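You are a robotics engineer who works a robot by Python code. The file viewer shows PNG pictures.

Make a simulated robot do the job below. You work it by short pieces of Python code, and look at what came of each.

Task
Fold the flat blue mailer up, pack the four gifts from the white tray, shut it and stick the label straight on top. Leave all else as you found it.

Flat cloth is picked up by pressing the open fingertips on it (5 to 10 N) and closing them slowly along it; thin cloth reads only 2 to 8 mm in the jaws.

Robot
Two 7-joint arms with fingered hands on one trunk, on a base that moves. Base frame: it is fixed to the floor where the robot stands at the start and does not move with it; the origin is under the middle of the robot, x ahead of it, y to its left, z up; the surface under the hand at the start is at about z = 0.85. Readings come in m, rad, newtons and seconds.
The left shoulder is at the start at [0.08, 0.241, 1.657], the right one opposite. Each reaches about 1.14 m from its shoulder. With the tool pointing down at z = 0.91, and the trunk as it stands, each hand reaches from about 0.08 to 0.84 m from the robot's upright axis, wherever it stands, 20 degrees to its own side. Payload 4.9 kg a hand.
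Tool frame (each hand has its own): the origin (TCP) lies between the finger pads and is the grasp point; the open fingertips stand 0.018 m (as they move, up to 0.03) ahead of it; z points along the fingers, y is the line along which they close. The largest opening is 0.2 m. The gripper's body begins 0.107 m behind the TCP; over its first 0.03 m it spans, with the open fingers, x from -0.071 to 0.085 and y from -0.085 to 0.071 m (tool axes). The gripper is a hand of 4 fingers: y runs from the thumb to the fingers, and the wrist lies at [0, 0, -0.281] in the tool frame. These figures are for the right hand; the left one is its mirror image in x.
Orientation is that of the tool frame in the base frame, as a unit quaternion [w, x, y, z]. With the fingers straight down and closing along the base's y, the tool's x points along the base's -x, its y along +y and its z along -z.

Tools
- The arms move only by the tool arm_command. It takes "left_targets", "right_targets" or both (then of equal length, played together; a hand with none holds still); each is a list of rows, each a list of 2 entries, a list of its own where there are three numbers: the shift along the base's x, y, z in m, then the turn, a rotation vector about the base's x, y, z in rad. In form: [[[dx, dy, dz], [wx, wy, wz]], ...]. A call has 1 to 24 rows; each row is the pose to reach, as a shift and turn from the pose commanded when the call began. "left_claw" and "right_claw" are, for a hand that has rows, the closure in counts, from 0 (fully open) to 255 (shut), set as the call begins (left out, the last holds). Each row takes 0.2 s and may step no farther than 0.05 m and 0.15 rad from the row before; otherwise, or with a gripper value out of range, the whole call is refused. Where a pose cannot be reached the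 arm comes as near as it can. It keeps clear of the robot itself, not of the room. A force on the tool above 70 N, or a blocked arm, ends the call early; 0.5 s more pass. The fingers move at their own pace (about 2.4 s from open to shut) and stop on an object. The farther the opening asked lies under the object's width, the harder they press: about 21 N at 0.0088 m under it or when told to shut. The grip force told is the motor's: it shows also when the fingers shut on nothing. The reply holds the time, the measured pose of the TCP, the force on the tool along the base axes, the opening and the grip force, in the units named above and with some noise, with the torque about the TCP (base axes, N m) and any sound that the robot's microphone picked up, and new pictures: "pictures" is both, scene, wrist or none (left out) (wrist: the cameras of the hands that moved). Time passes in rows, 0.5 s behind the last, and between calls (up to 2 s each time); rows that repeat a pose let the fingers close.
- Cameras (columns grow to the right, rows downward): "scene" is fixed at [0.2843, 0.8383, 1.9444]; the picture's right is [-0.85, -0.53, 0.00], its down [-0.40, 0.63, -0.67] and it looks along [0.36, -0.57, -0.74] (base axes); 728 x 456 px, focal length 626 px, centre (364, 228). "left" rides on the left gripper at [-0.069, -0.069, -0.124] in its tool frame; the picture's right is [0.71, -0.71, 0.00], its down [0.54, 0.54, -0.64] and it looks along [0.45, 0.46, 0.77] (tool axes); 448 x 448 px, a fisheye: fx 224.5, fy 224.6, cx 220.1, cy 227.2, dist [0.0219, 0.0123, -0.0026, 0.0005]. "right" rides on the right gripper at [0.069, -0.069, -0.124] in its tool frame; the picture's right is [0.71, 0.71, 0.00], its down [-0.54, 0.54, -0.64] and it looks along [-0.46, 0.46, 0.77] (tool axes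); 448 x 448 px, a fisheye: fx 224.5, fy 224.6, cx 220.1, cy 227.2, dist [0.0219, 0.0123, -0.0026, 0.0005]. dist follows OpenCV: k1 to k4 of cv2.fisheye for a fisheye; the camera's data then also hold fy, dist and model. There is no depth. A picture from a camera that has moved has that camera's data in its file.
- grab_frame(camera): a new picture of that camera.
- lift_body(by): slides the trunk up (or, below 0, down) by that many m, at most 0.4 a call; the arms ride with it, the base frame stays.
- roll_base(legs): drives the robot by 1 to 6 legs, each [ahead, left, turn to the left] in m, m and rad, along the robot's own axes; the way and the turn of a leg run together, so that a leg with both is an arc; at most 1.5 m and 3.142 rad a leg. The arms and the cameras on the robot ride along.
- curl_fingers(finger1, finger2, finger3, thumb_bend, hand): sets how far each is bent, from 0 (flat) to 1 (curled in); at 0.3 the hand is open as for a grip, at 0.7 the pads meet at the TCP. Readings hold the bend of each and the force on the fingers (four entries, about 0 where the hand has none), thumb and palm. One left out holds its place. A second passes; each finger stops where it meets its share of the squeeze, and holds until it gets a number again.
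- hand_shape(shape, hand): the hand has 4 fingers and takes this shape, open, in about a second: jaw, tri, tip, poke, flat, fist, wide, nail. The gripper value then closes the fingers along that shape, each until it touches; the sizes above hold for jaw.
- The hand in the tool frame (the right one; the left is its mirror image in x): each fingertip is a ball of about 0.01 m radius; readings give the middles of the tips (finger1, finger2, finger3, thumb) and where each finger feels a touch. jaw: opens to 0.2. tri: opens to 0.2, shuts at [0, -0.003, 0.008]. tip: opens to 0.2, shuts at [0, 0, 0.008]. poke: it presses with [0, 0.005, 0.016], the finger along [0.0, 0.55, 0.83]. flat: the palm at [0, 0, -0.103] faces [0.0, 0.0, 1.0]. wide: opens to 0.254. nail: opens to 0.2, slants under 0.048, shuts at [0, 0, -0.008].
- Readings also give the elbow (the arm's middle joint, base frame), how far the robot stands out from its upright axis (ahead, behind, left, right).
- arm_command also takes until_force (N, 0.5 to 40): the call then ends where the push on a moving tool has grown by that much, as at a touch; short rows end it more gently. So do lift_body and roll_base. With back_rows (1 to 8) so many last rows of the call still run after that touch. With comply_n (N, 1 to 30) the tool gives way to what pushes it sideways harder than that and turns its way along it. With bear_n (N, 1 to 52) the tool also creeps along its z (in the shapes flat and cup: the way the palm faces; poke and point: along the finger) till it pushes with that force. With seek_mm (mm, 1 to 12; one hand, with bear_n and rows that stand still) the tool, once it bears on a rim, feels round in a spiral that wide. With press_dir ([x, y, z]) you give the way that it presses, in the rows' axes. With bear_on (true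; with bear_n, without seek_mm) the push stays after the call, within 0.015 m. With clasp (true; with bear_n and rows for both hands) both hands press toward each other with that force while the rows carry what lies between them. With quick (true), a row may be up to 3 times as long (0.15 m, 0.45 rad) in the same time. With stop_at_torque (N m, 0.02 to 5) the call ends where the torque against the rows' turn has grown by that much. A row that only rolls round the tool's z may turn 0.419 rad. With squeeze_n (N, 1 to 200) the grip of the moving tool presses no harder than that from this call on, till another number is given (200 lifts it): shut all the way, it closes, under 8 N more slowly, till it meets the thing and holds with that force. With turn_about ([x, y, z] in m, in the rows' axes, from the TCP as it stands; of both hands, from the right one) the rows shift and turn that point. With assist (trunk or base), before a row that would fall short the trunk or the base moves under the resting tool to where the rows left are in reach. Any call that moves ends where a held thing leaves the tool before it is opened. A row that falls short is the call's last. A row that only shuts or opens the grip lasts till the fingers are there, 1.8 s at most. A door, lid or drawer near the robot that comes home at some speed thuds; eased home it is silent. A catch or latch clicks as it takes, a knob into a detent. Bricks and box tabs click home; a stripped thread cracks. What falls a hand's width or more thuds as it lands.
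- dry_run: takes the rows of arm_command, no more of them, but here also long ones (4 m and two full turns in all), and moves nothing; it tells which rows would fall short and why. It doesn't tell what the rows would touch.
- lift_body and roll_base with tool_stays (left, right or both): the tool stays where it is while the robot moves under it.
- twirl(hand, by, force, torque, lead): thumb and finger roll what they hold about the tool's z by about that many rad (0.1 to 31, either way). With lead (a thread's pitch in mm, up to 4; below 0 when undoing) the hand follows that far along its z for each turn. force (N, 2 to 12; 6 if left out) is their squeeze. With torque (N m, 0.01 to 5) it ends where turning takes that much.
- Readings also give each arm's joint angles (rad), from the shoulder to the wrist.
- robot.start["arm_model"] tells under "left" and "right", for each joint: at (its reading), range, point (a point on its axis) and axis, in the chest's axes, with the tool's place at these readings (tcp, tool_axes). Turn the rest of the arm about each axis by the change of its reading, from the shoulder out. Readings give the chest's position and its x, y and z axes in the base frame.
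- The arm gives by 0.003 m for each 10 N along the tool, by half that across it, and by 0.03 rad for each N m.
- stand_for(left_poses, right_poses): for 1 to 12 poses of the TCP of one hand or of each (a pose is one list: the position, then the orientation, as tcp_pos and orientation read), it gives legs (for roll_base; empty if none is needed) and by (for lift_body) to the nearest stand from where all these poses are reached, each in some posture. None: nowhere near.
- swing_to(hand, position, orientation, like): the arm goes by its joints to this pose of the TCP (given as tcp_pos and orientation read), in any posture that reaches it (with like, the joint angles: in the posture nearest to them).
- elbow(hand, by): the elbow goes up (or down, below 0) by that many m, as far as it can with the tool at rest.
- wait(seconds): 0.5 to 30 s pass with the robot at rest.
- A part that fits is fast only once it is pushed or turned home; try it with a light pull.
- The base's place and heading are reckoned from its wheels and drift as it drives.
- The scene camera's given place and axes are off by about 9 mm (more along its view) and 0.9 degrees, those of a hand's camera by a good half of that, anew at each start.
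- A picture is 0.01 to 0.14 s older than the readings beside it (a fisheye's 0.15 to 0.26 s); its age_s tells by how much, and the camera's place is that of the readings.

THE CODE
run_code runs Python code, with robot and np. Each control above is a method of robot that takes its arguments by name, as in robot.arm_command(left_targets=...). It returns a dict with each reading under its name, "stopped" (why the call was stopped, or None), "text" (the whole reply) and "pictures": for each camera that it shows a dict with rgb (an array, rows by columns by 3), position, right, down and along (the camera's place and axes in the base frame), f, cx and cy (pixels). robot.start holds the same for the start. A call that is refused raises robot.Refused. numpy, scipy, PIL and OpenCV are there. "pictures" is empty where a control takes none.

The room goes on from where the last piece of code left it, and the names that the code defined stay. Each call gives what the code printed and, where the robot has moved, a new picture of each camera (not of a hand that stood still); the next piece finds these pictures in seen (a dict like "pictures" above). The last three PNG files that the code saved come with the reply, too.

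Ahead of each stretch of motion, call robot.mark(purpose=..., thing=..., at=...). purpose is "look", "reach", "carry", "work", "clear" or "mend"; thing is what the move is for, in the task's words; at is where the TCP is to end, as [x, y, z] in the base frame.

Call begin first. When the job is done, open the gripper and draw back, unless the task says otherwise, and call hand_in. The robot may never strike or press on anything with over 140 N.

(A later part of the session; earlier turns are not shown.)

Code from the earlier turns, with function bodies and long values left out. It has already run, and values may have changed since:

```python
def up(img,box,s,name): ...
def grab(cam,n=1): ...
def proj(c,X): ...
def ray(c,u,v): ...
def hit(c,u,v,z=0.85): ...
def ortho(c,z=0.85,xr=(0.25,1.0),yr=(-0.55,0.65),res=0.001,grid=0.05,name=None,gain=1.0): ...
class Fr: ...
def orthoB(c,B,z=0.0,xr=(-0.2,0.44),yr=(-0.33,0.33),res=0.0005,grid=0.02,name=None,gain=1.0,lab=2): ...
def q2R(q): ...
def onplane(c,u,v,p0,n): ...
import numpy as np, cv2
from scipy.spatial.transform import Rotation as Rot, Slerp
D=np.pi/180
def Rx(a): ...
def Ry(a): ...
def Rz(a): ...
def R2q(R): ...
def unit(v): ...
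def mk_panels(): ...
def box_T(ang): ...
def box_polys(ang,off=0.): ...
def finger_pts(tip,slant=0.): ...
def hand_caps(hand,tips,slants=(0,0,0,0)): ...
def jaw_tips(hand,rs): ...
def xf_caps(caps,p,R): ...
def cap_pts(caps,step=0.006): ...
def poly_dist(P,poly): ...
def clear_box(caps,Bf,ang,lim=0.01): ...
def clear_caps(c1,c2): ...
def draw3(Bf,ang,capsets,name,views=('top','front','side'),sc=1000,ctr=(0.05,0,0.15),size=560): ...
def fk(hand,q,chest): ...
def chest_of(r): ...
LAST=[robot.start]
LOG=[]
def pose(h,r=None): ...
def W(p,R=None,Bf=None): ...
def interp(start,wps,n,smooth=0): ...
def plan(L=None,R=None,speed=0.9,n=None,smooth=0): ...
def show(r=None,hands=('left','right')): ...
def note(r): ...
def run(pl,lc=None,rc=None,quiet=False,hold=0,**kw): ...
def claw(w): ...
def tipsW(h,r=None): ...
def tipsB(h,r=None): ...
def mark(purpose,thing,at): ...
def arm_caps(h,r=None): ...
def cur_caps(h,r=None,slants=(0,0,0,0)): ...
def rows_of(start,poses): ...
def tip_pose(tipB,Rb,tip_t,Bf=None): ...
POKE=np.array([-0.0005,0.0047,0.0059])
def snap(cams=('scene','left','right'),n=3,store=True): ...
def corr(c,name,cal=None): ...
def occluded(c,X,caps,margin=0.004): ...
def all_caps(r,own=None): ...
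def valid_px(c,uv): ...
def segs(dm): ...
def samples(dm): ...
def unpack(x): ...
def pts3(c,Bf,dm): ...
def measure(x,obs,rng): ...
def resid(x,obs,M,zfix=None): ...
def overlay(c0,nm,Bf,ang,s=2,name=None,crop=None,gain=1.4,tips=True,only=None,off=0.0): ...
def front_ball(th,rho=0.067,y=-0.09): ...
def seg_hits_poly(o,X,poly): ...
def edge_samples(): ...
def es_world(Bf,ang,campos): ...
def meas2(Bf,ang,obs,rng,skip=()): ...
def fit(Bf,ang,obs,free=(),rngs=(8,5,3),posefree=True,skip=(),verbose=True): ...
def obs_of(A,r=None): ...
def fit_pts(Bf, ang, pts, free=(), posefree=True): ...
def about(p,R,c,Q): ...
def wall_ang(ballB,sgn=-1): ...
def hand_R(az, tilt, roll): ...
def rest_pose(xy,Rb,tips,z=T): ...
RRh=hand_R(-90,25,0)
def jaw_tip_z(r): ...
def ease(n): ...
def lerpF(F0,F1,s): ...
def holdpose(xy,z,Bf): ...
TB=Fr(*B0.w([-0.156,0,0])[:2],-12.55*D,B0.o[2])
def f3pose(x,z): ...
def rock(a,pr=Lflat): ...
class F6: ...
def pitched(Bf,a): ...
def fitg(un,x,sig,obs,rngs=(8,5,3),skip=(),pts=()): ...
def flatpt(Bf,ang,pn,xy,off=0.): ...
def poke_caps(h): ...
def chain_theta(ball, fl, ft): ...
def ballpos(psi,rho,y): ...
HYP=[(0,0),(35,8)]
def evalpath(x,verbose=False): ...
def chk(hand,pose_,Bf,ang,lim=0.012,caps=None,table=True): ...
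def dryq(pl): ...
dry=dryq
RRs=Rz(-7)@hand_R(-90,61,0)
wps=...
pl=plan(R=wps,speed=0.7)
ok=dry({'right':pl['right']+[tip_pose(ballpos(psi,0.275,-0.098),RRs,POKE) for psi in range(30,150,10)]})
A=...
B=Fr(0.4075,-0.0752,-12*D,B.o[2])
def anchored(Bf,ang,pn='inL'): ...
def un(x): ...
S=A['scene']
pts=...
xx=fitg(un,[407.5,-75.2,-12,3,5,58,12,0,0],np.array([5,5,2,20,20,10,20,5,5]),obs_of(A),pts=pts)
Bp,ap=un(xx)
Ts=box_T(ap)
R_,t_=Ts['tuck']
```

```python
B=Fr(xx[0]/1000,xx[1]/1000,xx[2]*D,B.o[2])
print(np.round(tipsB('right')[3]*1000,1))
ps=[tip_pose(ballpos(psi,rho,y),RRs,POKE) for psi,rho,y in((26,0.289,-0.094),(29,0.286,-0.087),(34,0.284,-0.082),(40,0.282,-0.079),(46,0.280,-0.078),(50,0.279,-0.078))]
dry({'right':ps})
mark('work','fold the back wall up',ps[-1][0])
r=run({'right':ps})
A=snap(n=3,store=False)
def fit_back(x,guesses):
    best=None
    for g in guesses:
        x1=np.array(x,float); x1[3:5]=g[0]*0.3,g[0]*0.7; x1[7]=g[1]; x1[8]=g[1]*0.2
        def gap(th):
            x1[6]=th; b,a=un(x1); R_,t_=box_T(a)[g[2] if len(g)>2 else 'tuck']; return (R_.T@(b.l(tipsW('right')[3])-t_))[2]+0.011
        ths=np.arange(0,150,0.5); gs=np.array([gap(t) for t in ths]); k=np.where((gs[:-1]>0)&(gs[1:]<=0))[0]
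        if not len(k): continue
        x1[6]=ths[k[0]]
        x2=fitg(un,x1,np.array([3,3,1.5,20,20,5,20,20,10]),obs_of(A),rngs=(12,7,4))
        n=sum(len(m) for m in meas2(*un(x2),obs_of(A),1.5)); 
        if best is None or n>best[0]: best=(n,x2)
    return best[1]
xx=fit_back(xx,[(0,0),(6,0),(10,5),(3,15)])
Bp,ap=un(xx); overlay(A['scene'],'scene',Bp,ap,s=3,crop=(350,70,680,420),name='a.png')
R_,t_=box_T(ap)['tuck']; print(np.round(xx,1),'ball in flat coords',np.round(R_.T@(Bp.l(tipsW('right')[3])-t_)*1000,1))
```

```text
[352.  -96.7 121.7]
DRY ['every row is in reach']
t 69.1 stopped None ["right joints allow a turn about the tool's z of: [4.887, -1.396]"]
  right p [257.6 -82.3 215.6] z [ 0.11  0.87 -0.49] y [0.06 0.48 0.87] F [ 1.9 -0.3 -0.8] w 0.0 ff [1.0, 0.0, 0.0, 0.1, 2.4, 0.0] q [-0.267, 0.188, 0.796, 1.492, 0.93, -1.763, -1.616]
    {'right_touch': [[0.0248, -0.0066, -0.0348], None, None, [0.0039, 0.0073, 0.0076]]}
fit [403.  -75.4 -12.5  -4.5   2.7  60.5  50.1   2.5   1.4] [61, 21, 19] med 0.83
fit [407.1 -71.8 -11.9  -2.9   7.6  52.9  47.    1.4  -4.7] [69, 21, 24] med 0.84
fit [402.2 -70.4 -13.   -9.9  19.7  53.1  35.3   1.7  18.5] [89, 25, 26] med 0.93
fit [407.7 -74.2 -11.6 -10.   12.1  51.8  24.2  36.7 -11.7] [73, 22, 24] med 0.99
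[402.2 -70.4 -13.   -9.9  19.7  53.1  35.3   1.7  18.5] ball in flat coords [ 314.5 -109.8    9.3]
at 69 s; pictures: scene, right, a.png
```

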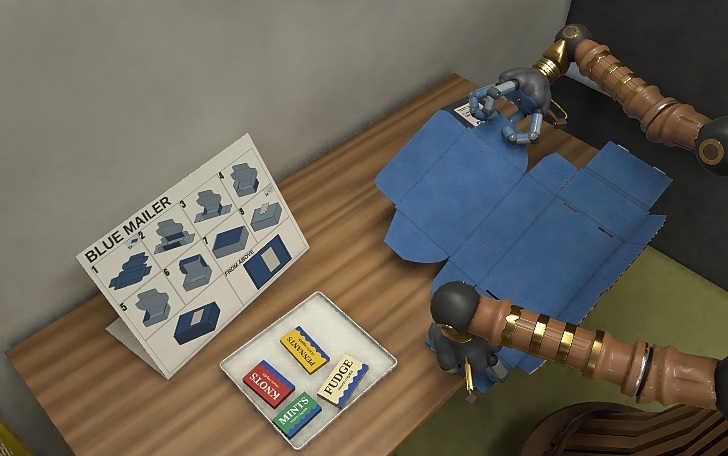

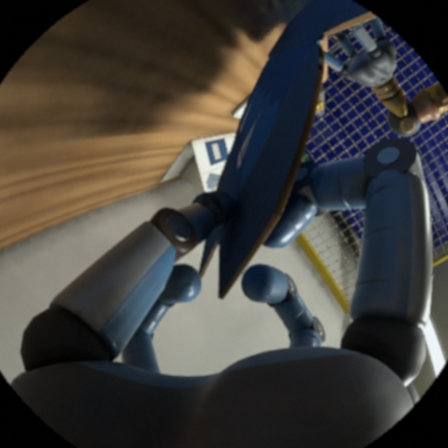

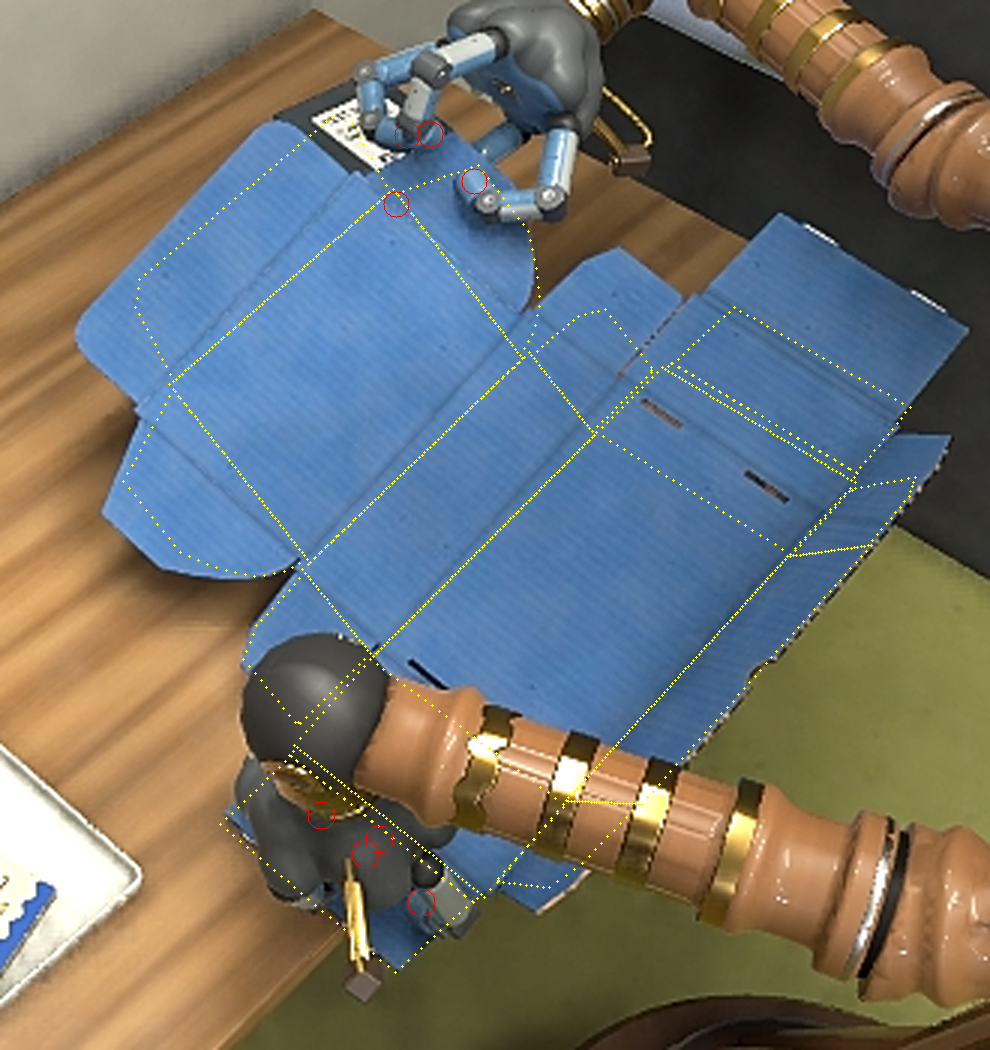

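```python
def un(x):
    a=dict(outL=x[3],topL=x[4]/2,inL=x[4]/2,front=x[5],back=x[6],lid=x[7],tuck=x[8],dustR=x[9] if len(x)>9 else 0); 
    b=anchored(Fr(x[0]/1000,x[1]/1000,x[2]*D,B.o[2]),a); return b,a
S=A['scene']; g=lambda u,v:(350+(u+.5)/3-.5,70+(v+.5)/3-.5)
pts=[('scene',S,'inR',(75,-297),g(780,213)),('scene',S,'inR',(-75,-297),g(969,328)),('scene',S,'dustL',(293,192),g(103,513)),('scene',S,'dustL',(230,192),g(160,568)),('scene',S,'tuck',(397,100),g(77,330)),('scene',S,'earBR',(145,-205),g(618,247)),('scene',S,'lid',(162,120),g(300,562)),('scene',S,'inL',(75,297),g(224,818)),('scene',S,'tuck',(397,-100),g(262,124))]
xx=fitg(un,[405.3,-76.3,-12.4,5,15,55,20,2,1,20],np.array([3,3,1.5,20,20,10,20,10,10,20]),obs_of(A),pts=pts)
Bp,ap=un(xx); overlay(S,'scene',Bp,ap,s=3,crop=(350,70,680,420),name='a.png')
R_,t_=box_T(ap)['lid']; print('tips in lid coords',np.round((Bp.l(tipsW('right'))-t_)@R_*1000,1))
for xy in((82,-131),(82,131)): print(np.round(B.l(flatpt(Bp,ap,'base',xy))*1000,1))
show(hands=('left',))
```

```text
pts [393.5 -73.6 -15.3  -1.1  26.6  55.   19.    3.9   1.9  20. ] [-0.4  0.8 -0.1 -1.6 -1.9 -0.1  1.   1.3 -0.  -2.3  0.2  0.1  0.8 -0.  -0.1 -1.6 -0.3  0.7]
fit [397.4 -75.2 -15.5   4.4  21.4  48.5  25.7  -2.9  13.2  21.9] [223, 38, 19] med 0.64
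tips in lid coords [[ 252.4 -168.5   11.2]
 [ 297.1 -168.1   26.7]
 [ 313.7 -172.8  -18.5]
 [ 283.8 -123.8   -8. ]]
[  68.6 -104.   147. ]
[ 81.5 131.4  32.9]
t 69.1 stopped None ["right joints allow a turn about the tool's z of: [4.887, -1.396]"]
  left p [-14.1 261.8  20.2] z [ 0.01 -0.34 -0.94] y [ 0.   -0.94  0.34] F [-2.2 -0.7 24.4] w 0.0312 ff [10.0, 0.0, 14.0, 0.0, 0.1, 0.0] q [0.206, -0.145, -0.091, 1.639, 0.321, -1.604, -1.906]
    {'left_still pressing with': 22, 'left_touch': [[-0.0446, -0.0056, 0.0195], None, [0.0362, -0.001, 0.0161], None]}
at 69 s; pictures: a.png
```

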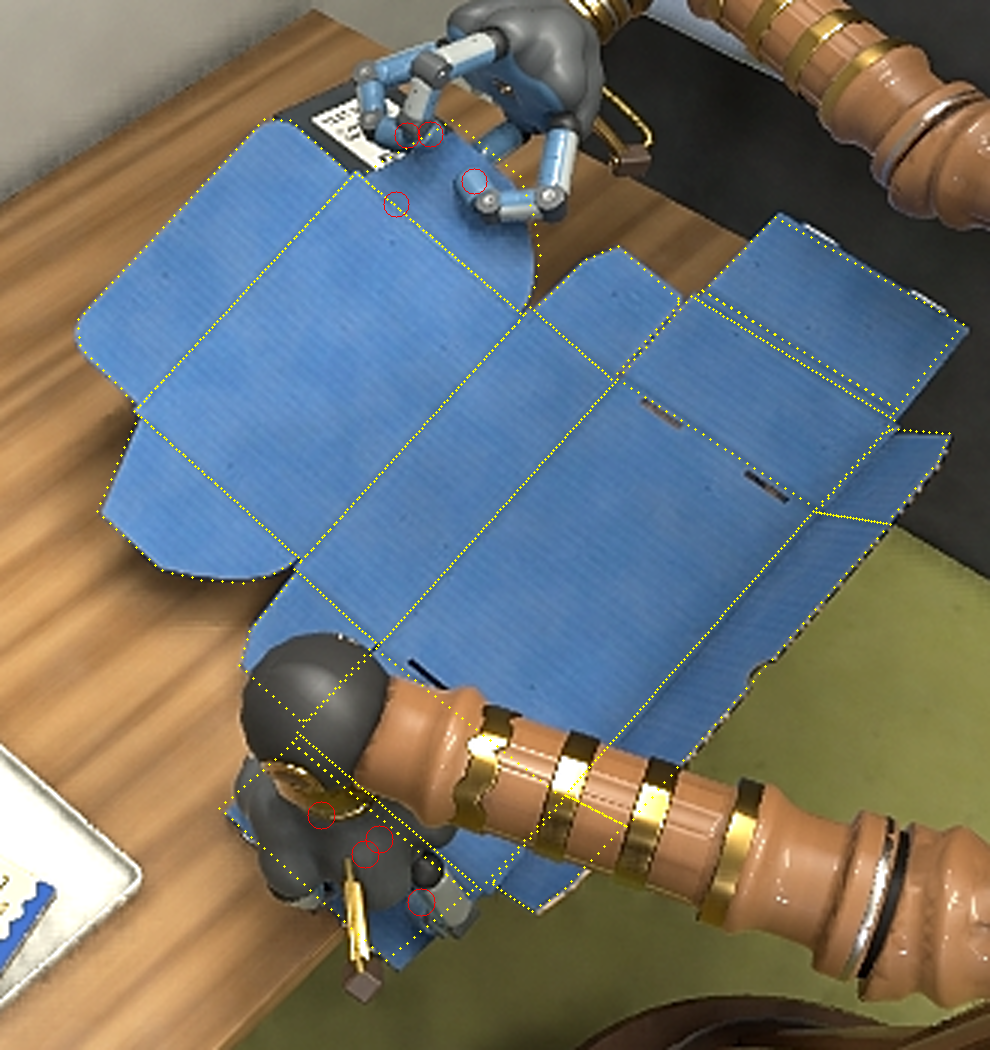

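```python
ps=[tip_pose(ballpos(psi,rho,y),RRs,POKE) for psi,rho,y in((46,0.280,-0.080),(40,0.282,-0.083),(34,0.284,-0.088),(28,0.286,-0.094),(24,0.287,-0.098),(22,0.287,-0.099))]
dry({'right':ps})
mark('mend','lid of the mailer',ps[-1][0])
r=run({'right':ps})
A=snap(n=3,store=False)
best=None
for g0 in([400,-75.5,-14.5,1,4,55,18,2,1,8],[397.4,-75.2,-15.5,1,8,55,15,2,1,15],[404,-76,-13,0,1,55,22,2,1,8]):
    x2=fitg(un,g0,np.array([5,5,2,20,20,10,20,10,10,20]),obs_of(A),rngs=(14,8,4)); n=sum(len(m) for m in meas2(*un(x2),obs_of(A),1.5))
    if best is None or n>best[0]: best=(n,x2)
xx=best[1]
Bp,ap=un(xx); overlay(A['scene'],'scene',Bp,ap,s=3,crop=(350,100,680,420),name='a.png')
R_,t_=box_T(ap)['lid']; print('tips in lid coords',np.round((Bp.l(tipsW('right'))-t_)@R_*1000,1))
```

```text
DRY ['every row is in reach']
t 70.9 stopped None ["right joints allow a turn about the tool's z of: [5.411, -1.047]"]
  right p [ 347.5 -109.   106.5] z [ 0.1   0.87 -0.48] y [0.06 0.47 0.88] F [-0.2 -0.2 -0.6] w 0.0 ff [0.0, 0.0, 0.1, 0.0, 0.0, 0.0] q [0.094, 0.524, 0.723, 0.75, 0.644, -1.606, -2.037]
fit [399.9 -76.1 -16.7   2.9   3.8  57.4  31.  -21.7  25.8   2.1] [52, 22, 11] med 0.75
fit [392.7 -73.6 -15.6  -1.4  11.8  61.6  11.9   2.   15.3  79.8] [83, 16, 25] med 1.07
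fit [416.  -77.2 -10.2   0.2  -0.3  59.5  46.6 -29.   -7.9  12.8] [129, 30, 3] med 0.68
tips in lid coords [[ 331.5 -150.8   16.8]
 [ 374.7 -140.    32.8]
 [ 395.1 -162.1   -5. ]
 [ 362.9 -116.3  -18.9]]
at 71 s; pictures: scene, right, a.png
```

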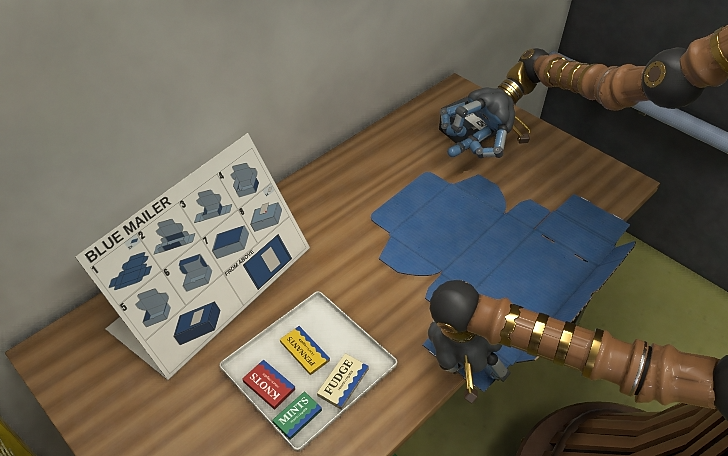

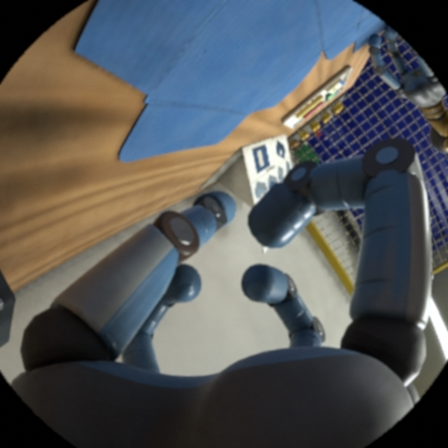

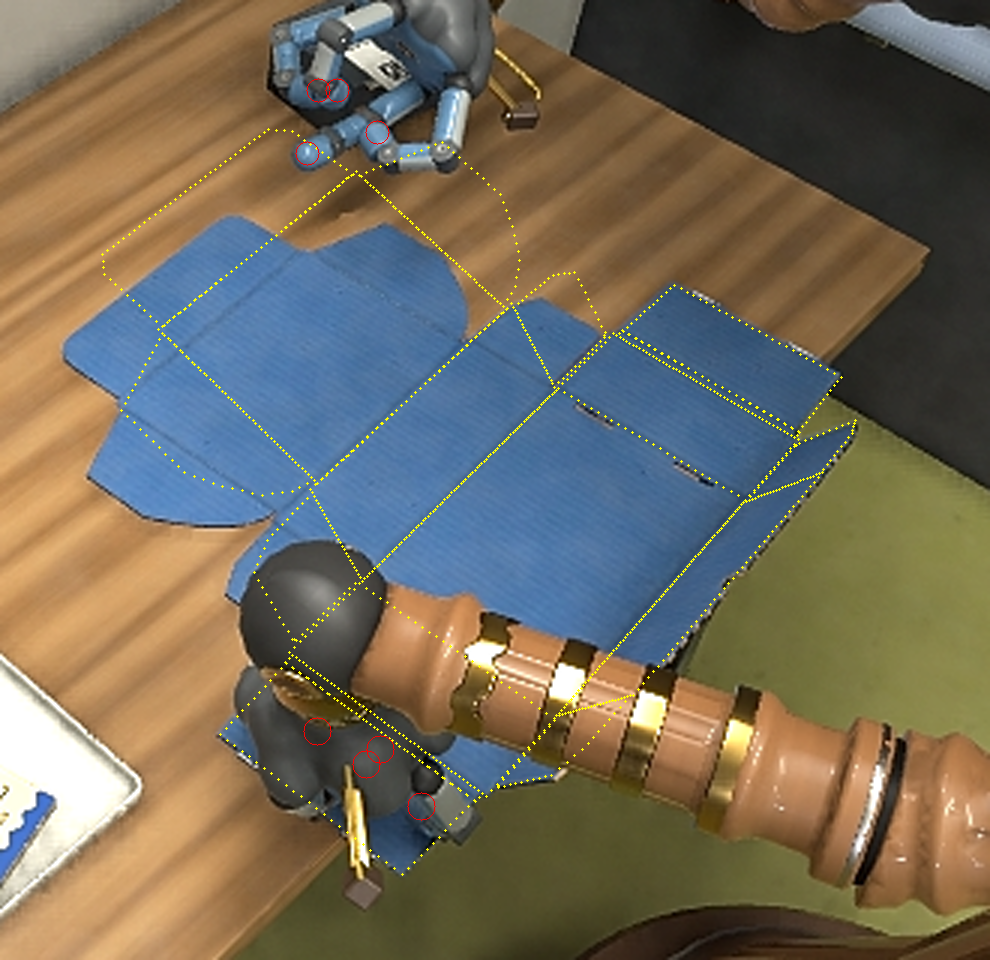

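```python
B,ANG=fit(Fr(0.416,-0.0772,-10.2*D,B.o[2]),dict(front=58),obs_of(A),free=('front','back','lid','dustR'),rngs=(9,5,3))
print(np.round(TB.l(B.o)*1000,1))
def edge_x(y,Bf=None):
    Bf=Bf or B; a=TB.l(Bf.w([0,y,0]))[0]; return -a/np.cos(Bf.th-TB.th)
print([round(edge_x(y)*1000,1) for y in(-0.29,0.04,0.29)])
xh=edge_x(0.05)+0.021
p,R=pose('left'); pr,Rr=pose('right')
RRs_w=Rr.copy(); RRs=B.R.T@RRs_w
Lwp=[(p+[0,0,0.025],R),holdpose((xh,0.09),0.03,B),holdpose((xh,0.05),0.014,B)]
Rwp=[tip_pose([0.343,-0.155,0.118],RRs,POKE)]
pl=plan(L=Lwp,R=Rwp,speed=0.8,smooth=1); dry(pl)
LC2=hand_caps('left',LAST[0]['left_fingertips'],(20,30,20,40))
for q in pl['left']: print(chk('left',q,B,ANG,caps=LC2))
print(chk('left',holdpose((xh,0.05),0.0,B),B,dict(front=58,back=97),caps=LC2,lim=0.03))
```

```text
pose [417.3 -76.9 -10. ] {'front': (58.3, 12), 'back': (-0.5, 16), 'lid': (0.5, 34), 'dustR': (0.1, 43)} n [252, 66, 112] med 0.42
[ 44.6 -34.6   0. ]
[np.float64(-57.6), np.float64(-42.8), np.float64(-31.6)]
DRY ['every row is in reach']
{}
{}
{}
{}
{}
{}
{'base': (3.8, 10), 'front': (8.7, 0), 'back': (10.2, 8), 'lid': (11.8, 8), 'tuck': (25.1, 22), 'dustL': (19.4, 11), 'table': (6.8, 10)}
at 71 s; pictures: scene
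```

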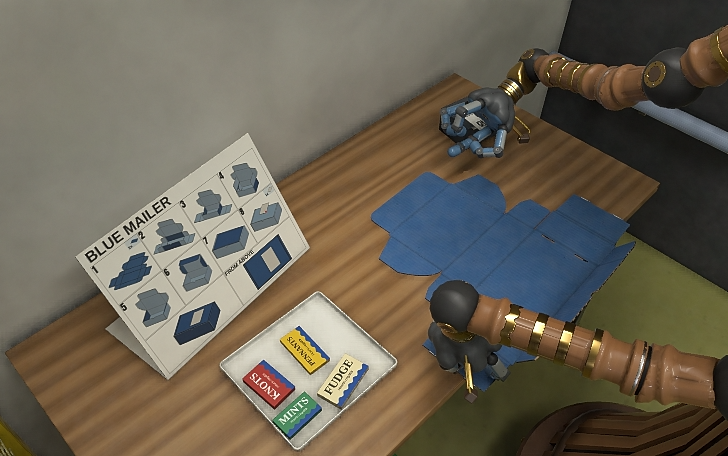

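```python
ANG={'front':58}
mark('mend','base of the mailer',pl['left'][-1][0])
r=run(pl,quiet=True)
r=run(plan(L=[holdpose((xh,0.05),-0.008,B)],n=4),until_force=3); print(np.round(tipsB('left')*1000,1), np.round(TB.l(tipsW('left'))*1000,1))
Lflat=pose('left')
ps=[about(*Lflat,TB.o,TB.R@Ry(-a)@TB.R.T) for a in (0,3,8,13,18,22,23.5)]
if dry({'left':ps}):
    mark('work','tip the mailer to lift its lid',ps[-1][0])
    r=run({'left':ps},hold=1,bear_n=13,bear_on=True,press_dir=[0,0,-1])
    A=snap(n=3,store=False)
    un=lambda x:(pitched(Fr(x[0]/1000,x[1]/1000,x[2]*D,B.o[2]),x[3]),dict(front=x[4],back=x[5],lid=x[6],tuck=x[7]))
    xx=fitg(un,[417.3,-76.9,-10,22.5,58,-4,0,0],np.array([5,5,2,4,10,20,10,5]),obs_of(A),rngs=(16,9,5,3))
    Bp,ap=un(xx); overlay(A['scene'],'scene',Bp,ap,s=3,crop=(350,100,680,420),name='a.png')
    for xy in((397,-100),(370,-115),(322,-116)): print(np.round(B.l(flatpt(Bp,ap,'tuck',xy))*1000,1))
    print(np.round(tipsB('right')*1000,1))
```

```text
t 78.0 stopped stopped in row 4 (left hand): the force on the tool changed by as much as was asked; the commanded pose now lies on the row's line, as far along as the tool got ["left joints allow a turn about the tool's z of: [1.571, -5.76]", "stopped in row 4 (left hand): the force on the tool changed by as much as was asked; the commanded pose now lies on the row's line, as far along as the tool got"]
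  left p [-23.3 100.5  22.8] z [-0.   -0.34 -0.94] y [-0.01 -0.94  0.34] F [0.8 1.1 2.3] w 0.0298 ff [1.0, 0.0, 0.3, 0.0, 0.0, 0.0] q [0.054, -0.197, -0.309, 1.686, 0.284, -1.473, -1.534]
    {'left_touch': [[-0.0426, -0.0058, 0.019], None, None, None]}
[[-67.1  98.5  15.9]
 [-23.6  83.7  23.3]
 [ 20.1  96.9  15.8]
 [-23.3  98.   21.8]] [[-26.9  60.8  15.9]
 [ 17.2  47.9  23.3]
 [ 60.4  63.1  15.8]
 [ 17.   62.3  21.8]]
DRY ['every row is in reach']
t 80.1 stopped None ["left joints allow a turn about the tool's z of: [2.443, -0.349]"]
  left p [-33.1 102.6  24.2] z [ 0.36 -0.36 -0.86] y [-0.14 -0.93  0.33] F [-2.7  1.7 12.9] w 0.0291 ff [12.5, 0.1, 0.1, 0.0, 0.0, 0.0] q [0.031, -0.438, -0.227, 1.815, 0.326, -1.023, -1.791]
    {'left_still pressing with': 13, 'left_touch': [[-0.0425, -0.0043, 0.0178], None, None, None]}
fit [418.3 -77.3  -9.9  22.   58.8  -9.   -4.2  50.2] [301, 121, 11] med 0.66
[347.9 -98.2 157.3]
[ 333.9 -113.6  134.5]
[ 309.1 -115.3   93.4]
[[ 294.2 -158.3  128.8]
 [ 330.6 -147.8  157.2]
 [ 361.4 -170.1  127.4]
 [ 335.2 -124.1  104.4]]
at 80 s; pictures: scene, right, left, a.png
```

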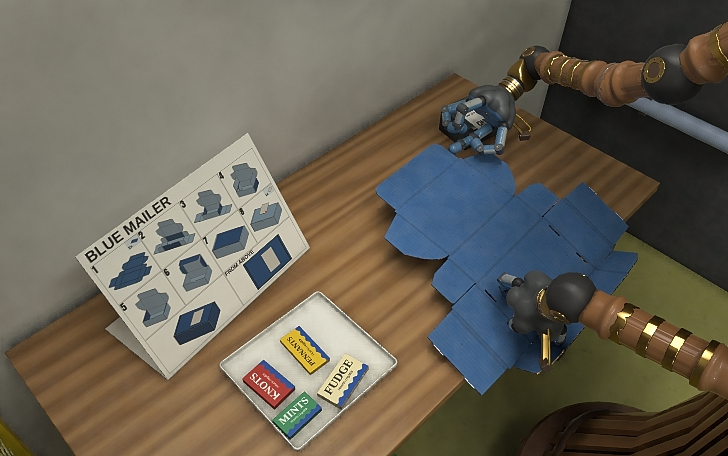

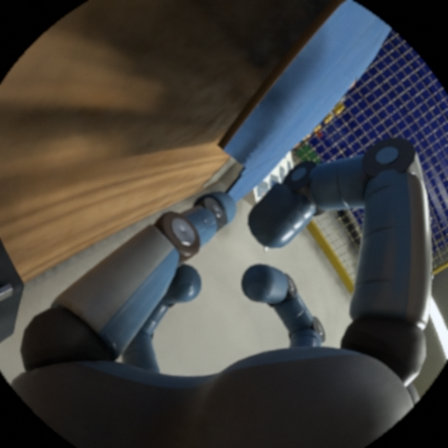

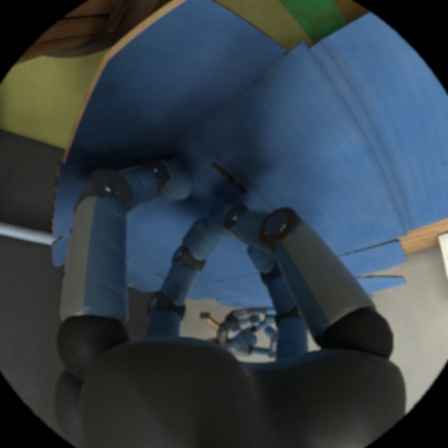

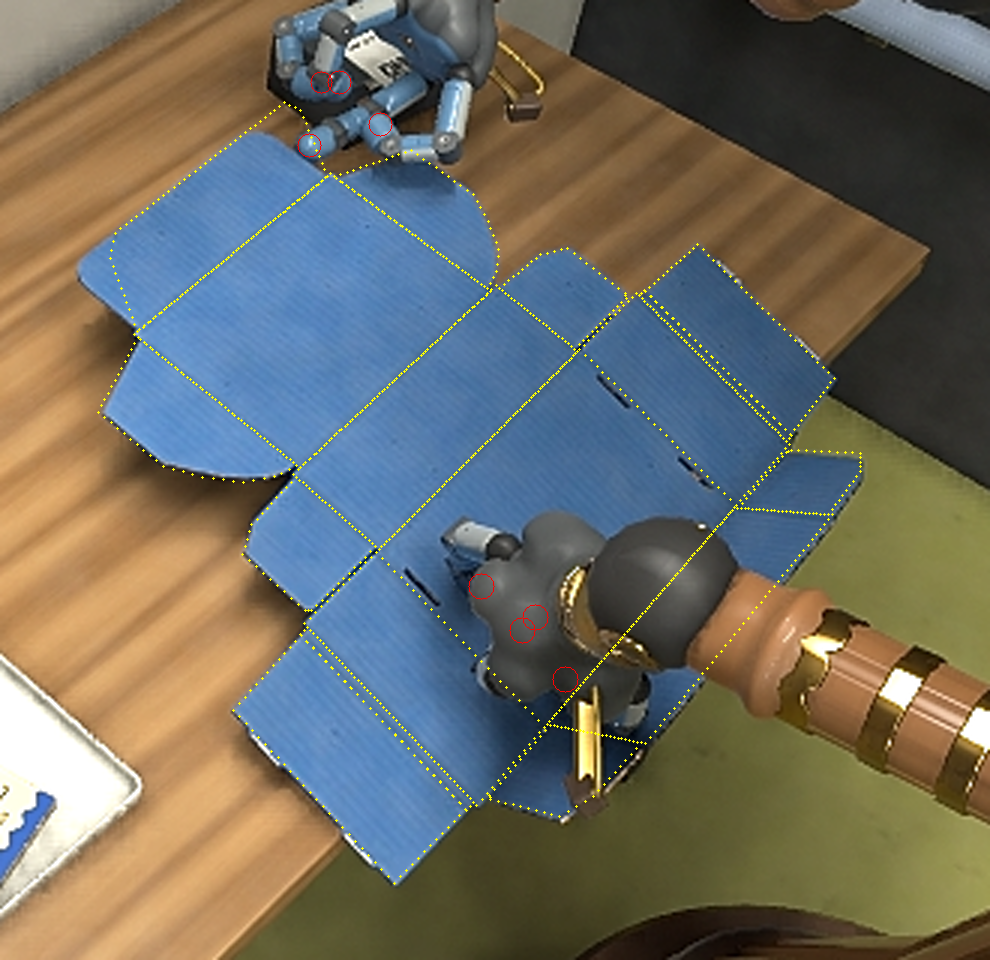

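```python
print([ (l['t'],l['stopped']) for l in LOG[-4:]])
def run(pl,lc=None,rc=None,quiet=False,hold=0,**kw):
    pl={h:list(ps)+[ps[-1]]*hold for h,ps in pl.items()}
    n=len(list(pl.values())[0]); k=int(np.ceil(n/24)); cuts=np.round(np.linspace(0,n,k+1)).astype(int)
    for a,b in zip(cuts[:-1],cuts[1:]):
        args={h+'_targets':rows_of(pose(h),ps[a:b]) for h,ps in pl.items()}
        if lc is not None: args['left_claw']=int(round(lc))
        if rc is not None: args['right_claw']=int(round(rc))
        r=note(robot.arm_command(**args,**kw))
        if r['stopped']: break
    err=max(np.linalg.norm(pose(h)[0]-ps[-1][0]) for h,ps in pl.items())
    if not quiet or r['stopped'] or err>0.004: show(r,tuple(pl))
    if r['stopped'] and 'until_force' not in kw: raise RuntimeError('stopped: '+r['stopped'])
    if err>0.008 and not r['stopped'] and 'bear_n' not in kw: raise RuntimeError('short by %.4f'%err)
    return r
def show(r=None,hands=('left','right')):
    r=r or LAST[0]
    extra=[l for l in r['text'].split('\n') if not l.startswith(('left_','right_','t:','trunk','robot x','stands','chest','left joints allow','right joints allow','stopped'))]
    print('t',r.get('t'),(r.get('stopped') or '')[:90],extra or '')
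    for h in hands:
        p,R=pose(h,r); Rb=B.R.T@R
        print(' ',h,'p',np.round(B.l(p)*1000,1),'z',np.round(Rb[:,2],2),'F',np.round(B.R.T@np.array(r.get(h+'_mean force',r[h+'_force'])),1),'w',r[h+'_grip_width'],'ff',r.get(h+'_finger forces'),'q',np.round(r[h+'_joint angles'],2))
        if r.get(h+'_touch'): print('    touch',r[h+'_touch'])
un=lambda x:(pitched(Fr(x[0]/1000,x[1]/1000,x[2]*D,B.o[2]),x[3]),dict(front=x[4],back=x[5],lid=x[6],tuck=0))
xx=fitg(un,xx[:7],np.array([5,5,2,4,10,20,10]),obs_of(A),rngs=(5,3)); Bp,ap=un(xx)
B=Fr(xx[0]/1000,xx[1]/1000,xx[2]*D,B.o[2])
for xy in((397,-100),(365,-115),(322,-116),(293,-192)): print(np.round(B.l(flatpt(Bp,ap,'tuck' if xy[0]>300 else 'dustR',xy))*1000,1))
R45=Rz(-7)@hand_R(-90,46,0); RRs=Rz(-7)@hand_R(-90,60,0)
wps=[tip_pose([0.348,-0.136,0.098],Slerp([0,1],Rot.from_matrix([RRs,R45]))(0.5).as_matrix(),POKE),tip_pose([0.355,-0.126,0.083],R45,POKE),tip_pose([0.356,-0.096,0.082],R45,POKE)]
pl=plan(R=wps,speed=0.55); dry(pl)
for q in pl['right']: print(chk('right',q,Bp,ap,table=False))
```

```text
[(70.9, None), (71.9, 'stopped in row 3 (left hand): the held thing left the tool; the commanded pose is now the measured one'), (78.0, "stopped in row 4 (left hand): the force on the tool changed by as much as was asked; the commanded pose now lies on the row's line, as far along as the tool got"), (80.1, None)]
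fit [418.2 -77.3  -9.9  22.2  59.   -9.5  -3.9] [319, 121, 29] med 0.56
[382.  -99.7 104.5]
[ 350.3 -114.6   99.9]
[ 307.8 -115.6   93.4]
[ 278.9 -191.6   90.3]
DRY ['every row is in reach']
{'tuck': (4.8, 14)}
{'tuck': (9.8, 14)}
{'tuck': (7.7, 14), 'dustR': (9.1, 1)}
{'tuck': (6.8, 14), 'dustR': (3.5, 1)}
{'lid': (2.2, 1), 'tuck': (2.4, 13), 'dustR': (2.1, 1)}
at 80 s; pictures: scene
```

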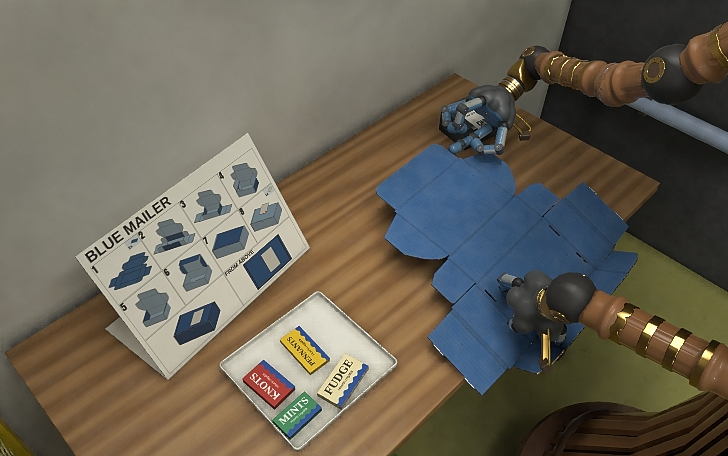

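```python
mark('reach','lid of the mailer',pl['right'][-1][0]); r=run(pl,quiet=True)
p,R=pose('left')
ps=[about(p,R,TB.o,TB.R@Ry(a)@TB.R.T) for a in (3,8,13,18,22,23.5)]
mark('work','fold the back wall up',ps[-1][0])
r=run({'left':ps},hold=1,bear_n=22,bear_on=True,press_dir=[0,0,-1]); show(r,('right',))
A=snap(n=2,store=False)
B,ANG=fit(B,dict(front=58,back=18,lid=0,tuck=0),obs_of(A),free=('back','lid'),rngs=(12,7,4))
R_,t_=box_T(ANG)['tuck']; print('ball',np.round(R_.T@(tipsB('right')[3]-t_)*1000,1))
```

```text
t 83.3  
  left p [-21.  101.5  23.1] z [ 0.01 -0.35 -0.94] F [ 1.4 -2.1 19.3] w 0.0322 ff [9.1, 0.0, 10.3, 0.0, 0.0, 0.0] q [ 0.04 -0.2  -0.3   1.68  0.3  -1.46 -1.53]
    touch [[-0.0446, -0.0081, 0.0181], None, [0.0392, -0.0072, 0.0178], None]
t 83.3  
  right p [ 352.9 -104.7   81.2] z [ 0.08  0.72 -0.69] F [ 0.6 -1.1 -1.4] w 0.0 ff [0.1, 0.0, 0.0, 0.0, 1.2, 0.0] q [ 0.04  0.55  0.6   0.78  0.48 -1.48 -1.91]
    touch [None, None, None, [0.0028, -0.0025, -0.0115]]
pose [418.  -78.1  -9.7] {'back': (12.8, 0), 'lid': (7.3, 32)} n [289, 108, 58] med 0.68
ball [363.1 -99.8 -14.5]
at 83 s; pictures: scene, right, left
```

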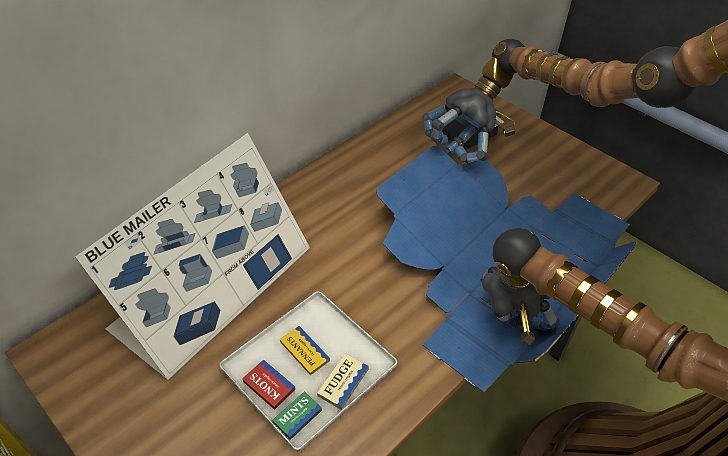

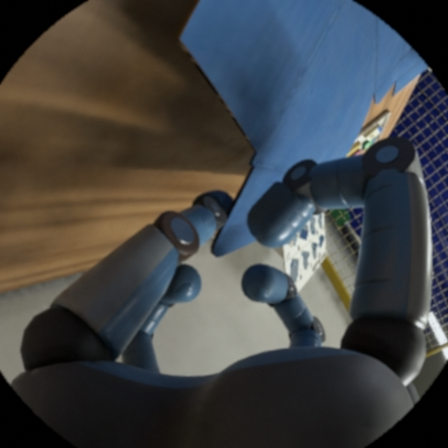

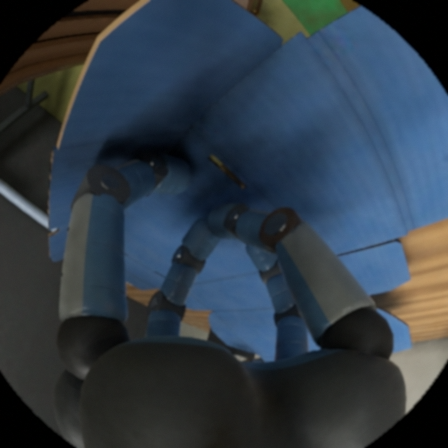

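```python
slR=Slerp([0,1],Rot.from_matrix([R45,RRs]))
ps=[tip_pose(ballpos(psi,rho,-0.095),slR(min(1,s)).as_matrix(),POKE) for psi,rho,s in((20,0.281,0.2),(26,0.279,0.5),(34,0.277,0.8),(43,0.275,1),(52,0.274,1),(60,0.273,1),(64,0.273,1))]
dry({'right':ps})
mark('work','fold the back wall up',ps[-1][0])
r=run({'right':ps})
A=snap(n=2,store=False)
def fit_chain(lids=(0,10,20,35),extra={}):
    best=None
    for fl in lids:
        th=chain_theta(tipsB('right')[3],fl,2)
        b,a=fit(B,{**ANG,'back':th,'lid':fl,'tuck':2,**extra},obs_of(A),free=('back','lid','tuck'),rngs=(10,6,3),verbose=False); n=sum(len(m) for m in meas2(b,a,obs_of(A),1.5))
        if best is None or n>best[0]: best=(n,b,a)
    n,b,a=best; R_,t_=box_T(a)['tuck']; print(n,np.round(b.o[:2]*1000,1),round(b.th/D,1),{k:round(float(v),1) for k,v in a.items()},'ball',np.round(R_.T@(b.l(tipsW('right')[3])-t_)*1000,1)); return b,a
B,ANG=fit_chain()
overlay(A['scene'],'scene',B,ANG,s=3,crop=(350,70,680,420),name='a.png');
```

```text
DRY ['every row is in reach']
t 85.2  
  right p [ 200.9 -102.1  247.3] z [ 0.11  0.86 -0.51] F [ 1.5 -0.1 -1. ] w 0.0 ff [0.1, 0.1, 0.0, 0.0, 1.2, 0.0] q [-0.23  0.1   0.71  1.66  0.99 -1.82 -1.53]
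    touch [None, None, None, [0.0084, -0.0095, -0.0118]]
392 [418.1 -78.5] -9.6 {'front': 58.0, 'back': 58.5, 'lid': 10.6, 'tuck': 1.1} ball [351.  -95.1 -12.5]
at 85 s; pictures: scene, right, left, a.png
```

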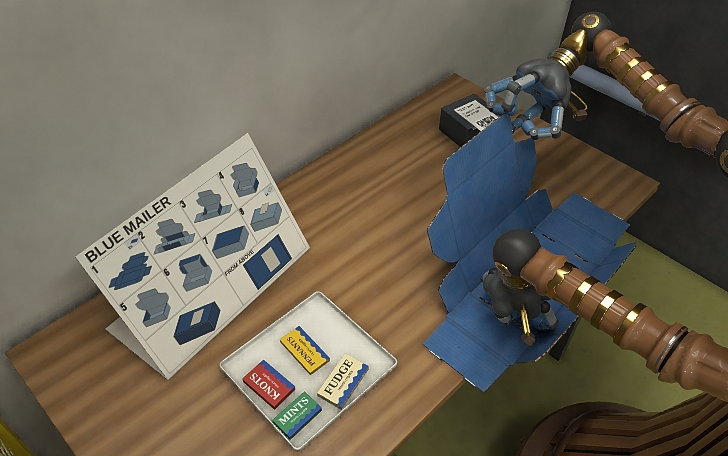

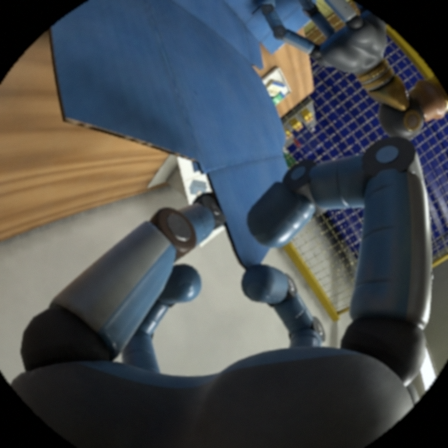

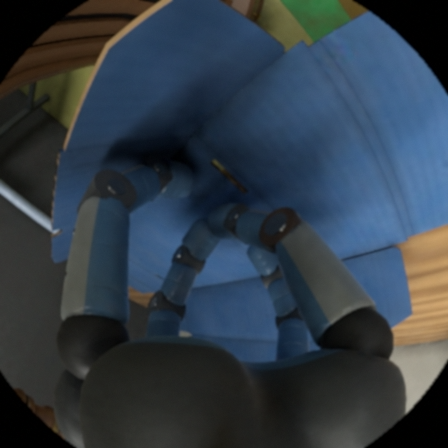

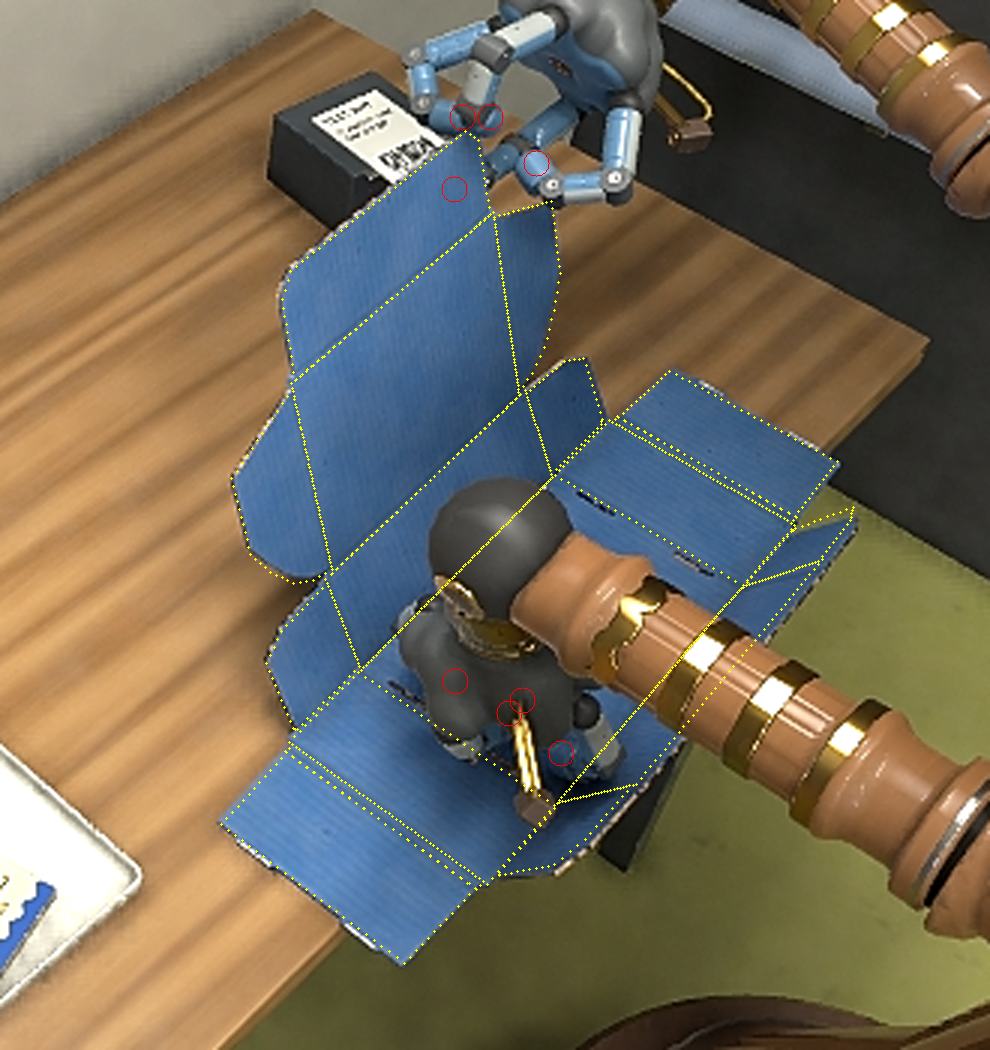

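```python
LC2=hand_caps('left',LAST[0]['left_fingertips'],(20,30,20,40))
for b in(88,92,96): print(b,chk('left',pose('left'),B,{**ANG,'back':b,'lid':12},caps=LC2,lim=0.03))
ps=[tip_pose(ballpos(psi,0.272,-0.095),RRs,POKE) for psi in(69,77,85,92,96,97,95,88,79,70,62,55,50)]
dry({'right':ps})
mark('work','fold the back wall up',ps[5][0])
r=run({'right':ps},hold=2)
A=snap(n=2,store=False)
B,ANG=fit_chain((0,5,10))
```

```text
88 {'base': (-0.1, 2), 'front': (8.2, 2), 'back': (17.8, 8), 'lid': (22.7, 8), 'earFL': (10.6, 0), 'earBL': (19.5, 8), 'outL': (19.6, 14), 'dustL': (23.0, 8), 'table': (2.9, 2)}
92 {'base': (-0.1, 2), 'front': (8.2, 2), 'back': (13.6, 8), 'lid': (17.3, 8), 'earFL': (10.6, 0), 'earBL': (15.5, 8), 'outL': (19.6, 14), 'dustL': (12.7, 11), 'table': (2.9, 2)}
96 {'base': (-0.1, 2), 'front': (8.2, 2), 'back': (9.2, 8), 'lid': (8.1, 16), 'earFL': (10.6, 0), 'earBL': (11.5, 8), 'outL': (19.6, 14), 'dustL': (1.8, 11), 'table': (2.9, 2)}
DRY ['every row is in reach']
t 88.8  
  right p [ 257.1 -101.4  209.6] z [ 0.11  0.86 -0.49] F [ 0.2 -0.3 -0.6] w 0.0 ff [0.1, 0.0, 0.1, 0.1, 0.4, 0.0] q [-0.17  0.26  0.74  1.4   0.87 -1.8  -1.69]
473 [418.7 -77.9] -9.7 {'front': 58.0, 'back': 49.6, 'lid': 3.3, 'tuck': 2.9} ball [350.1 -94.6 -14.1]
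at 89 s; pictures: scene, right
```

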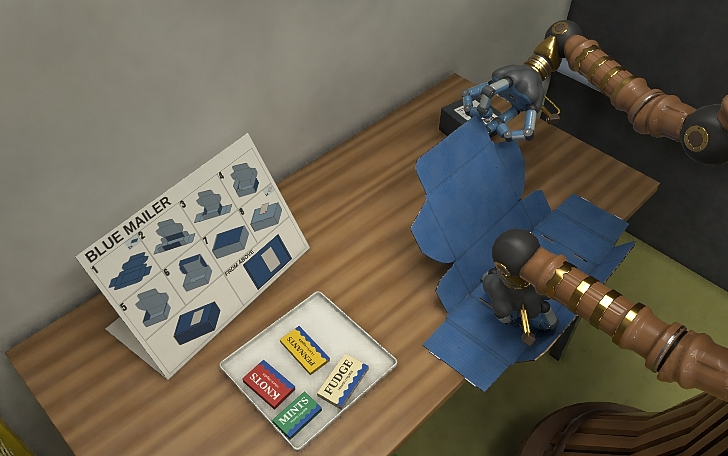

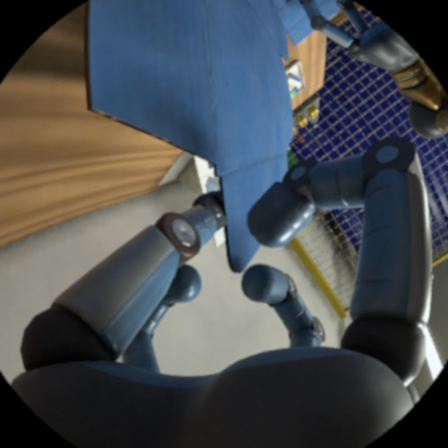

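```python
def go(L=None,R=None,speed=0.9,smooth=1,check=True,**kw):
    pl=plan(L=L,R=R,speed=speed,smooth=smooth)
    if check and not dry(pl): raise RuntimeError('dry')
    try: return run(pl,**kw)
    except RuntimeError as e:
        if 'held thing left' not in str(e): raise
        rest={}
        for h,ps in pl.items():
            k=int(np.argmin([np.linalg.norm(q[0]-pose(h)[0])+0.3*Rot.from_matrix(q[1]@pose(h)[1].T).magnitude() for q in ps])); rest[h]=ps[min(k+1,len(ps)-1):]
        return run(plan(L=rest.get('left'),R=rest.get('right'),speed=speed),**kw)
ps=[tip_pose(ballpos(psi,0.272,-0.094),RRs,POKE) for psi in(46,42,41)]
mark('work','fold the back wall up',ps[-1][0]); r=run({'right':ps},hold=1)
p,R=pose('left')
Lwp=[(p+[0,0,0.022],R),holdpose((-0.005,0.19),0.025,B),holdpose((0.008,0.255),0.014,B)]
for q in plan(L=Lwp)['left']: print(chk('left',q,B,{**ANG,'back':42},caps=LC2),end=' ')
mark('reach','left wing of the mailer',Lwp[-1][0])
r=go(L=Lwp)
A=snap(n=2,store=False); B,ANG=fit_chain((0,4))
```

```text
t 90.4  
  right p [ 285.4 -101.2  178.1] z [ 0.1   0.86 -0.5 ] F [ 0.7 -0.4  0.2] w 0.0 ff [0.0, 0.0, 0.1, 0.0, 0.3, 0.0] q [-0.13  0.35  0.74  1.23  0.78 -1.77 -1.79]
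{} {} {} {} {} DRY ['every row is in reach']
t 91.4 stopped in row 3 (left hand): the held thing left the tool; the commanded pose is now the  
  left p [-17.7 130.8  34.1] z [ 0.   -0.34 -0.94] F [-0.7 -0.2 -0.5] w 0.0308 ff [0.0, 0.0, 0.0, 0.1, 0.0, 0.0] q [ 0.05 -0.19 -0.25  1.71  0.3  -1.52 -1.58]
t 92.4  
  left p [  9.3 257.7  34.8] z [-0.01 -0.35 -0.94] F [-0.1 -0.2  0.1] w 0.0308 ff [0.0, 0.1, 0.0, 0.0, 0.0, 0.1] q [ 0.15 -0.1  -0.06  1.63  0.34 -1.62 -1.82]
379 [418.3 -74.6] -10.0 {'front': 58.0, 'back': 42.1, 'lid': 1.0, 'tuck': -0.6} ball [350.1 -95.2 -12.9]
at 92 s; pictures: scene, right, left
```

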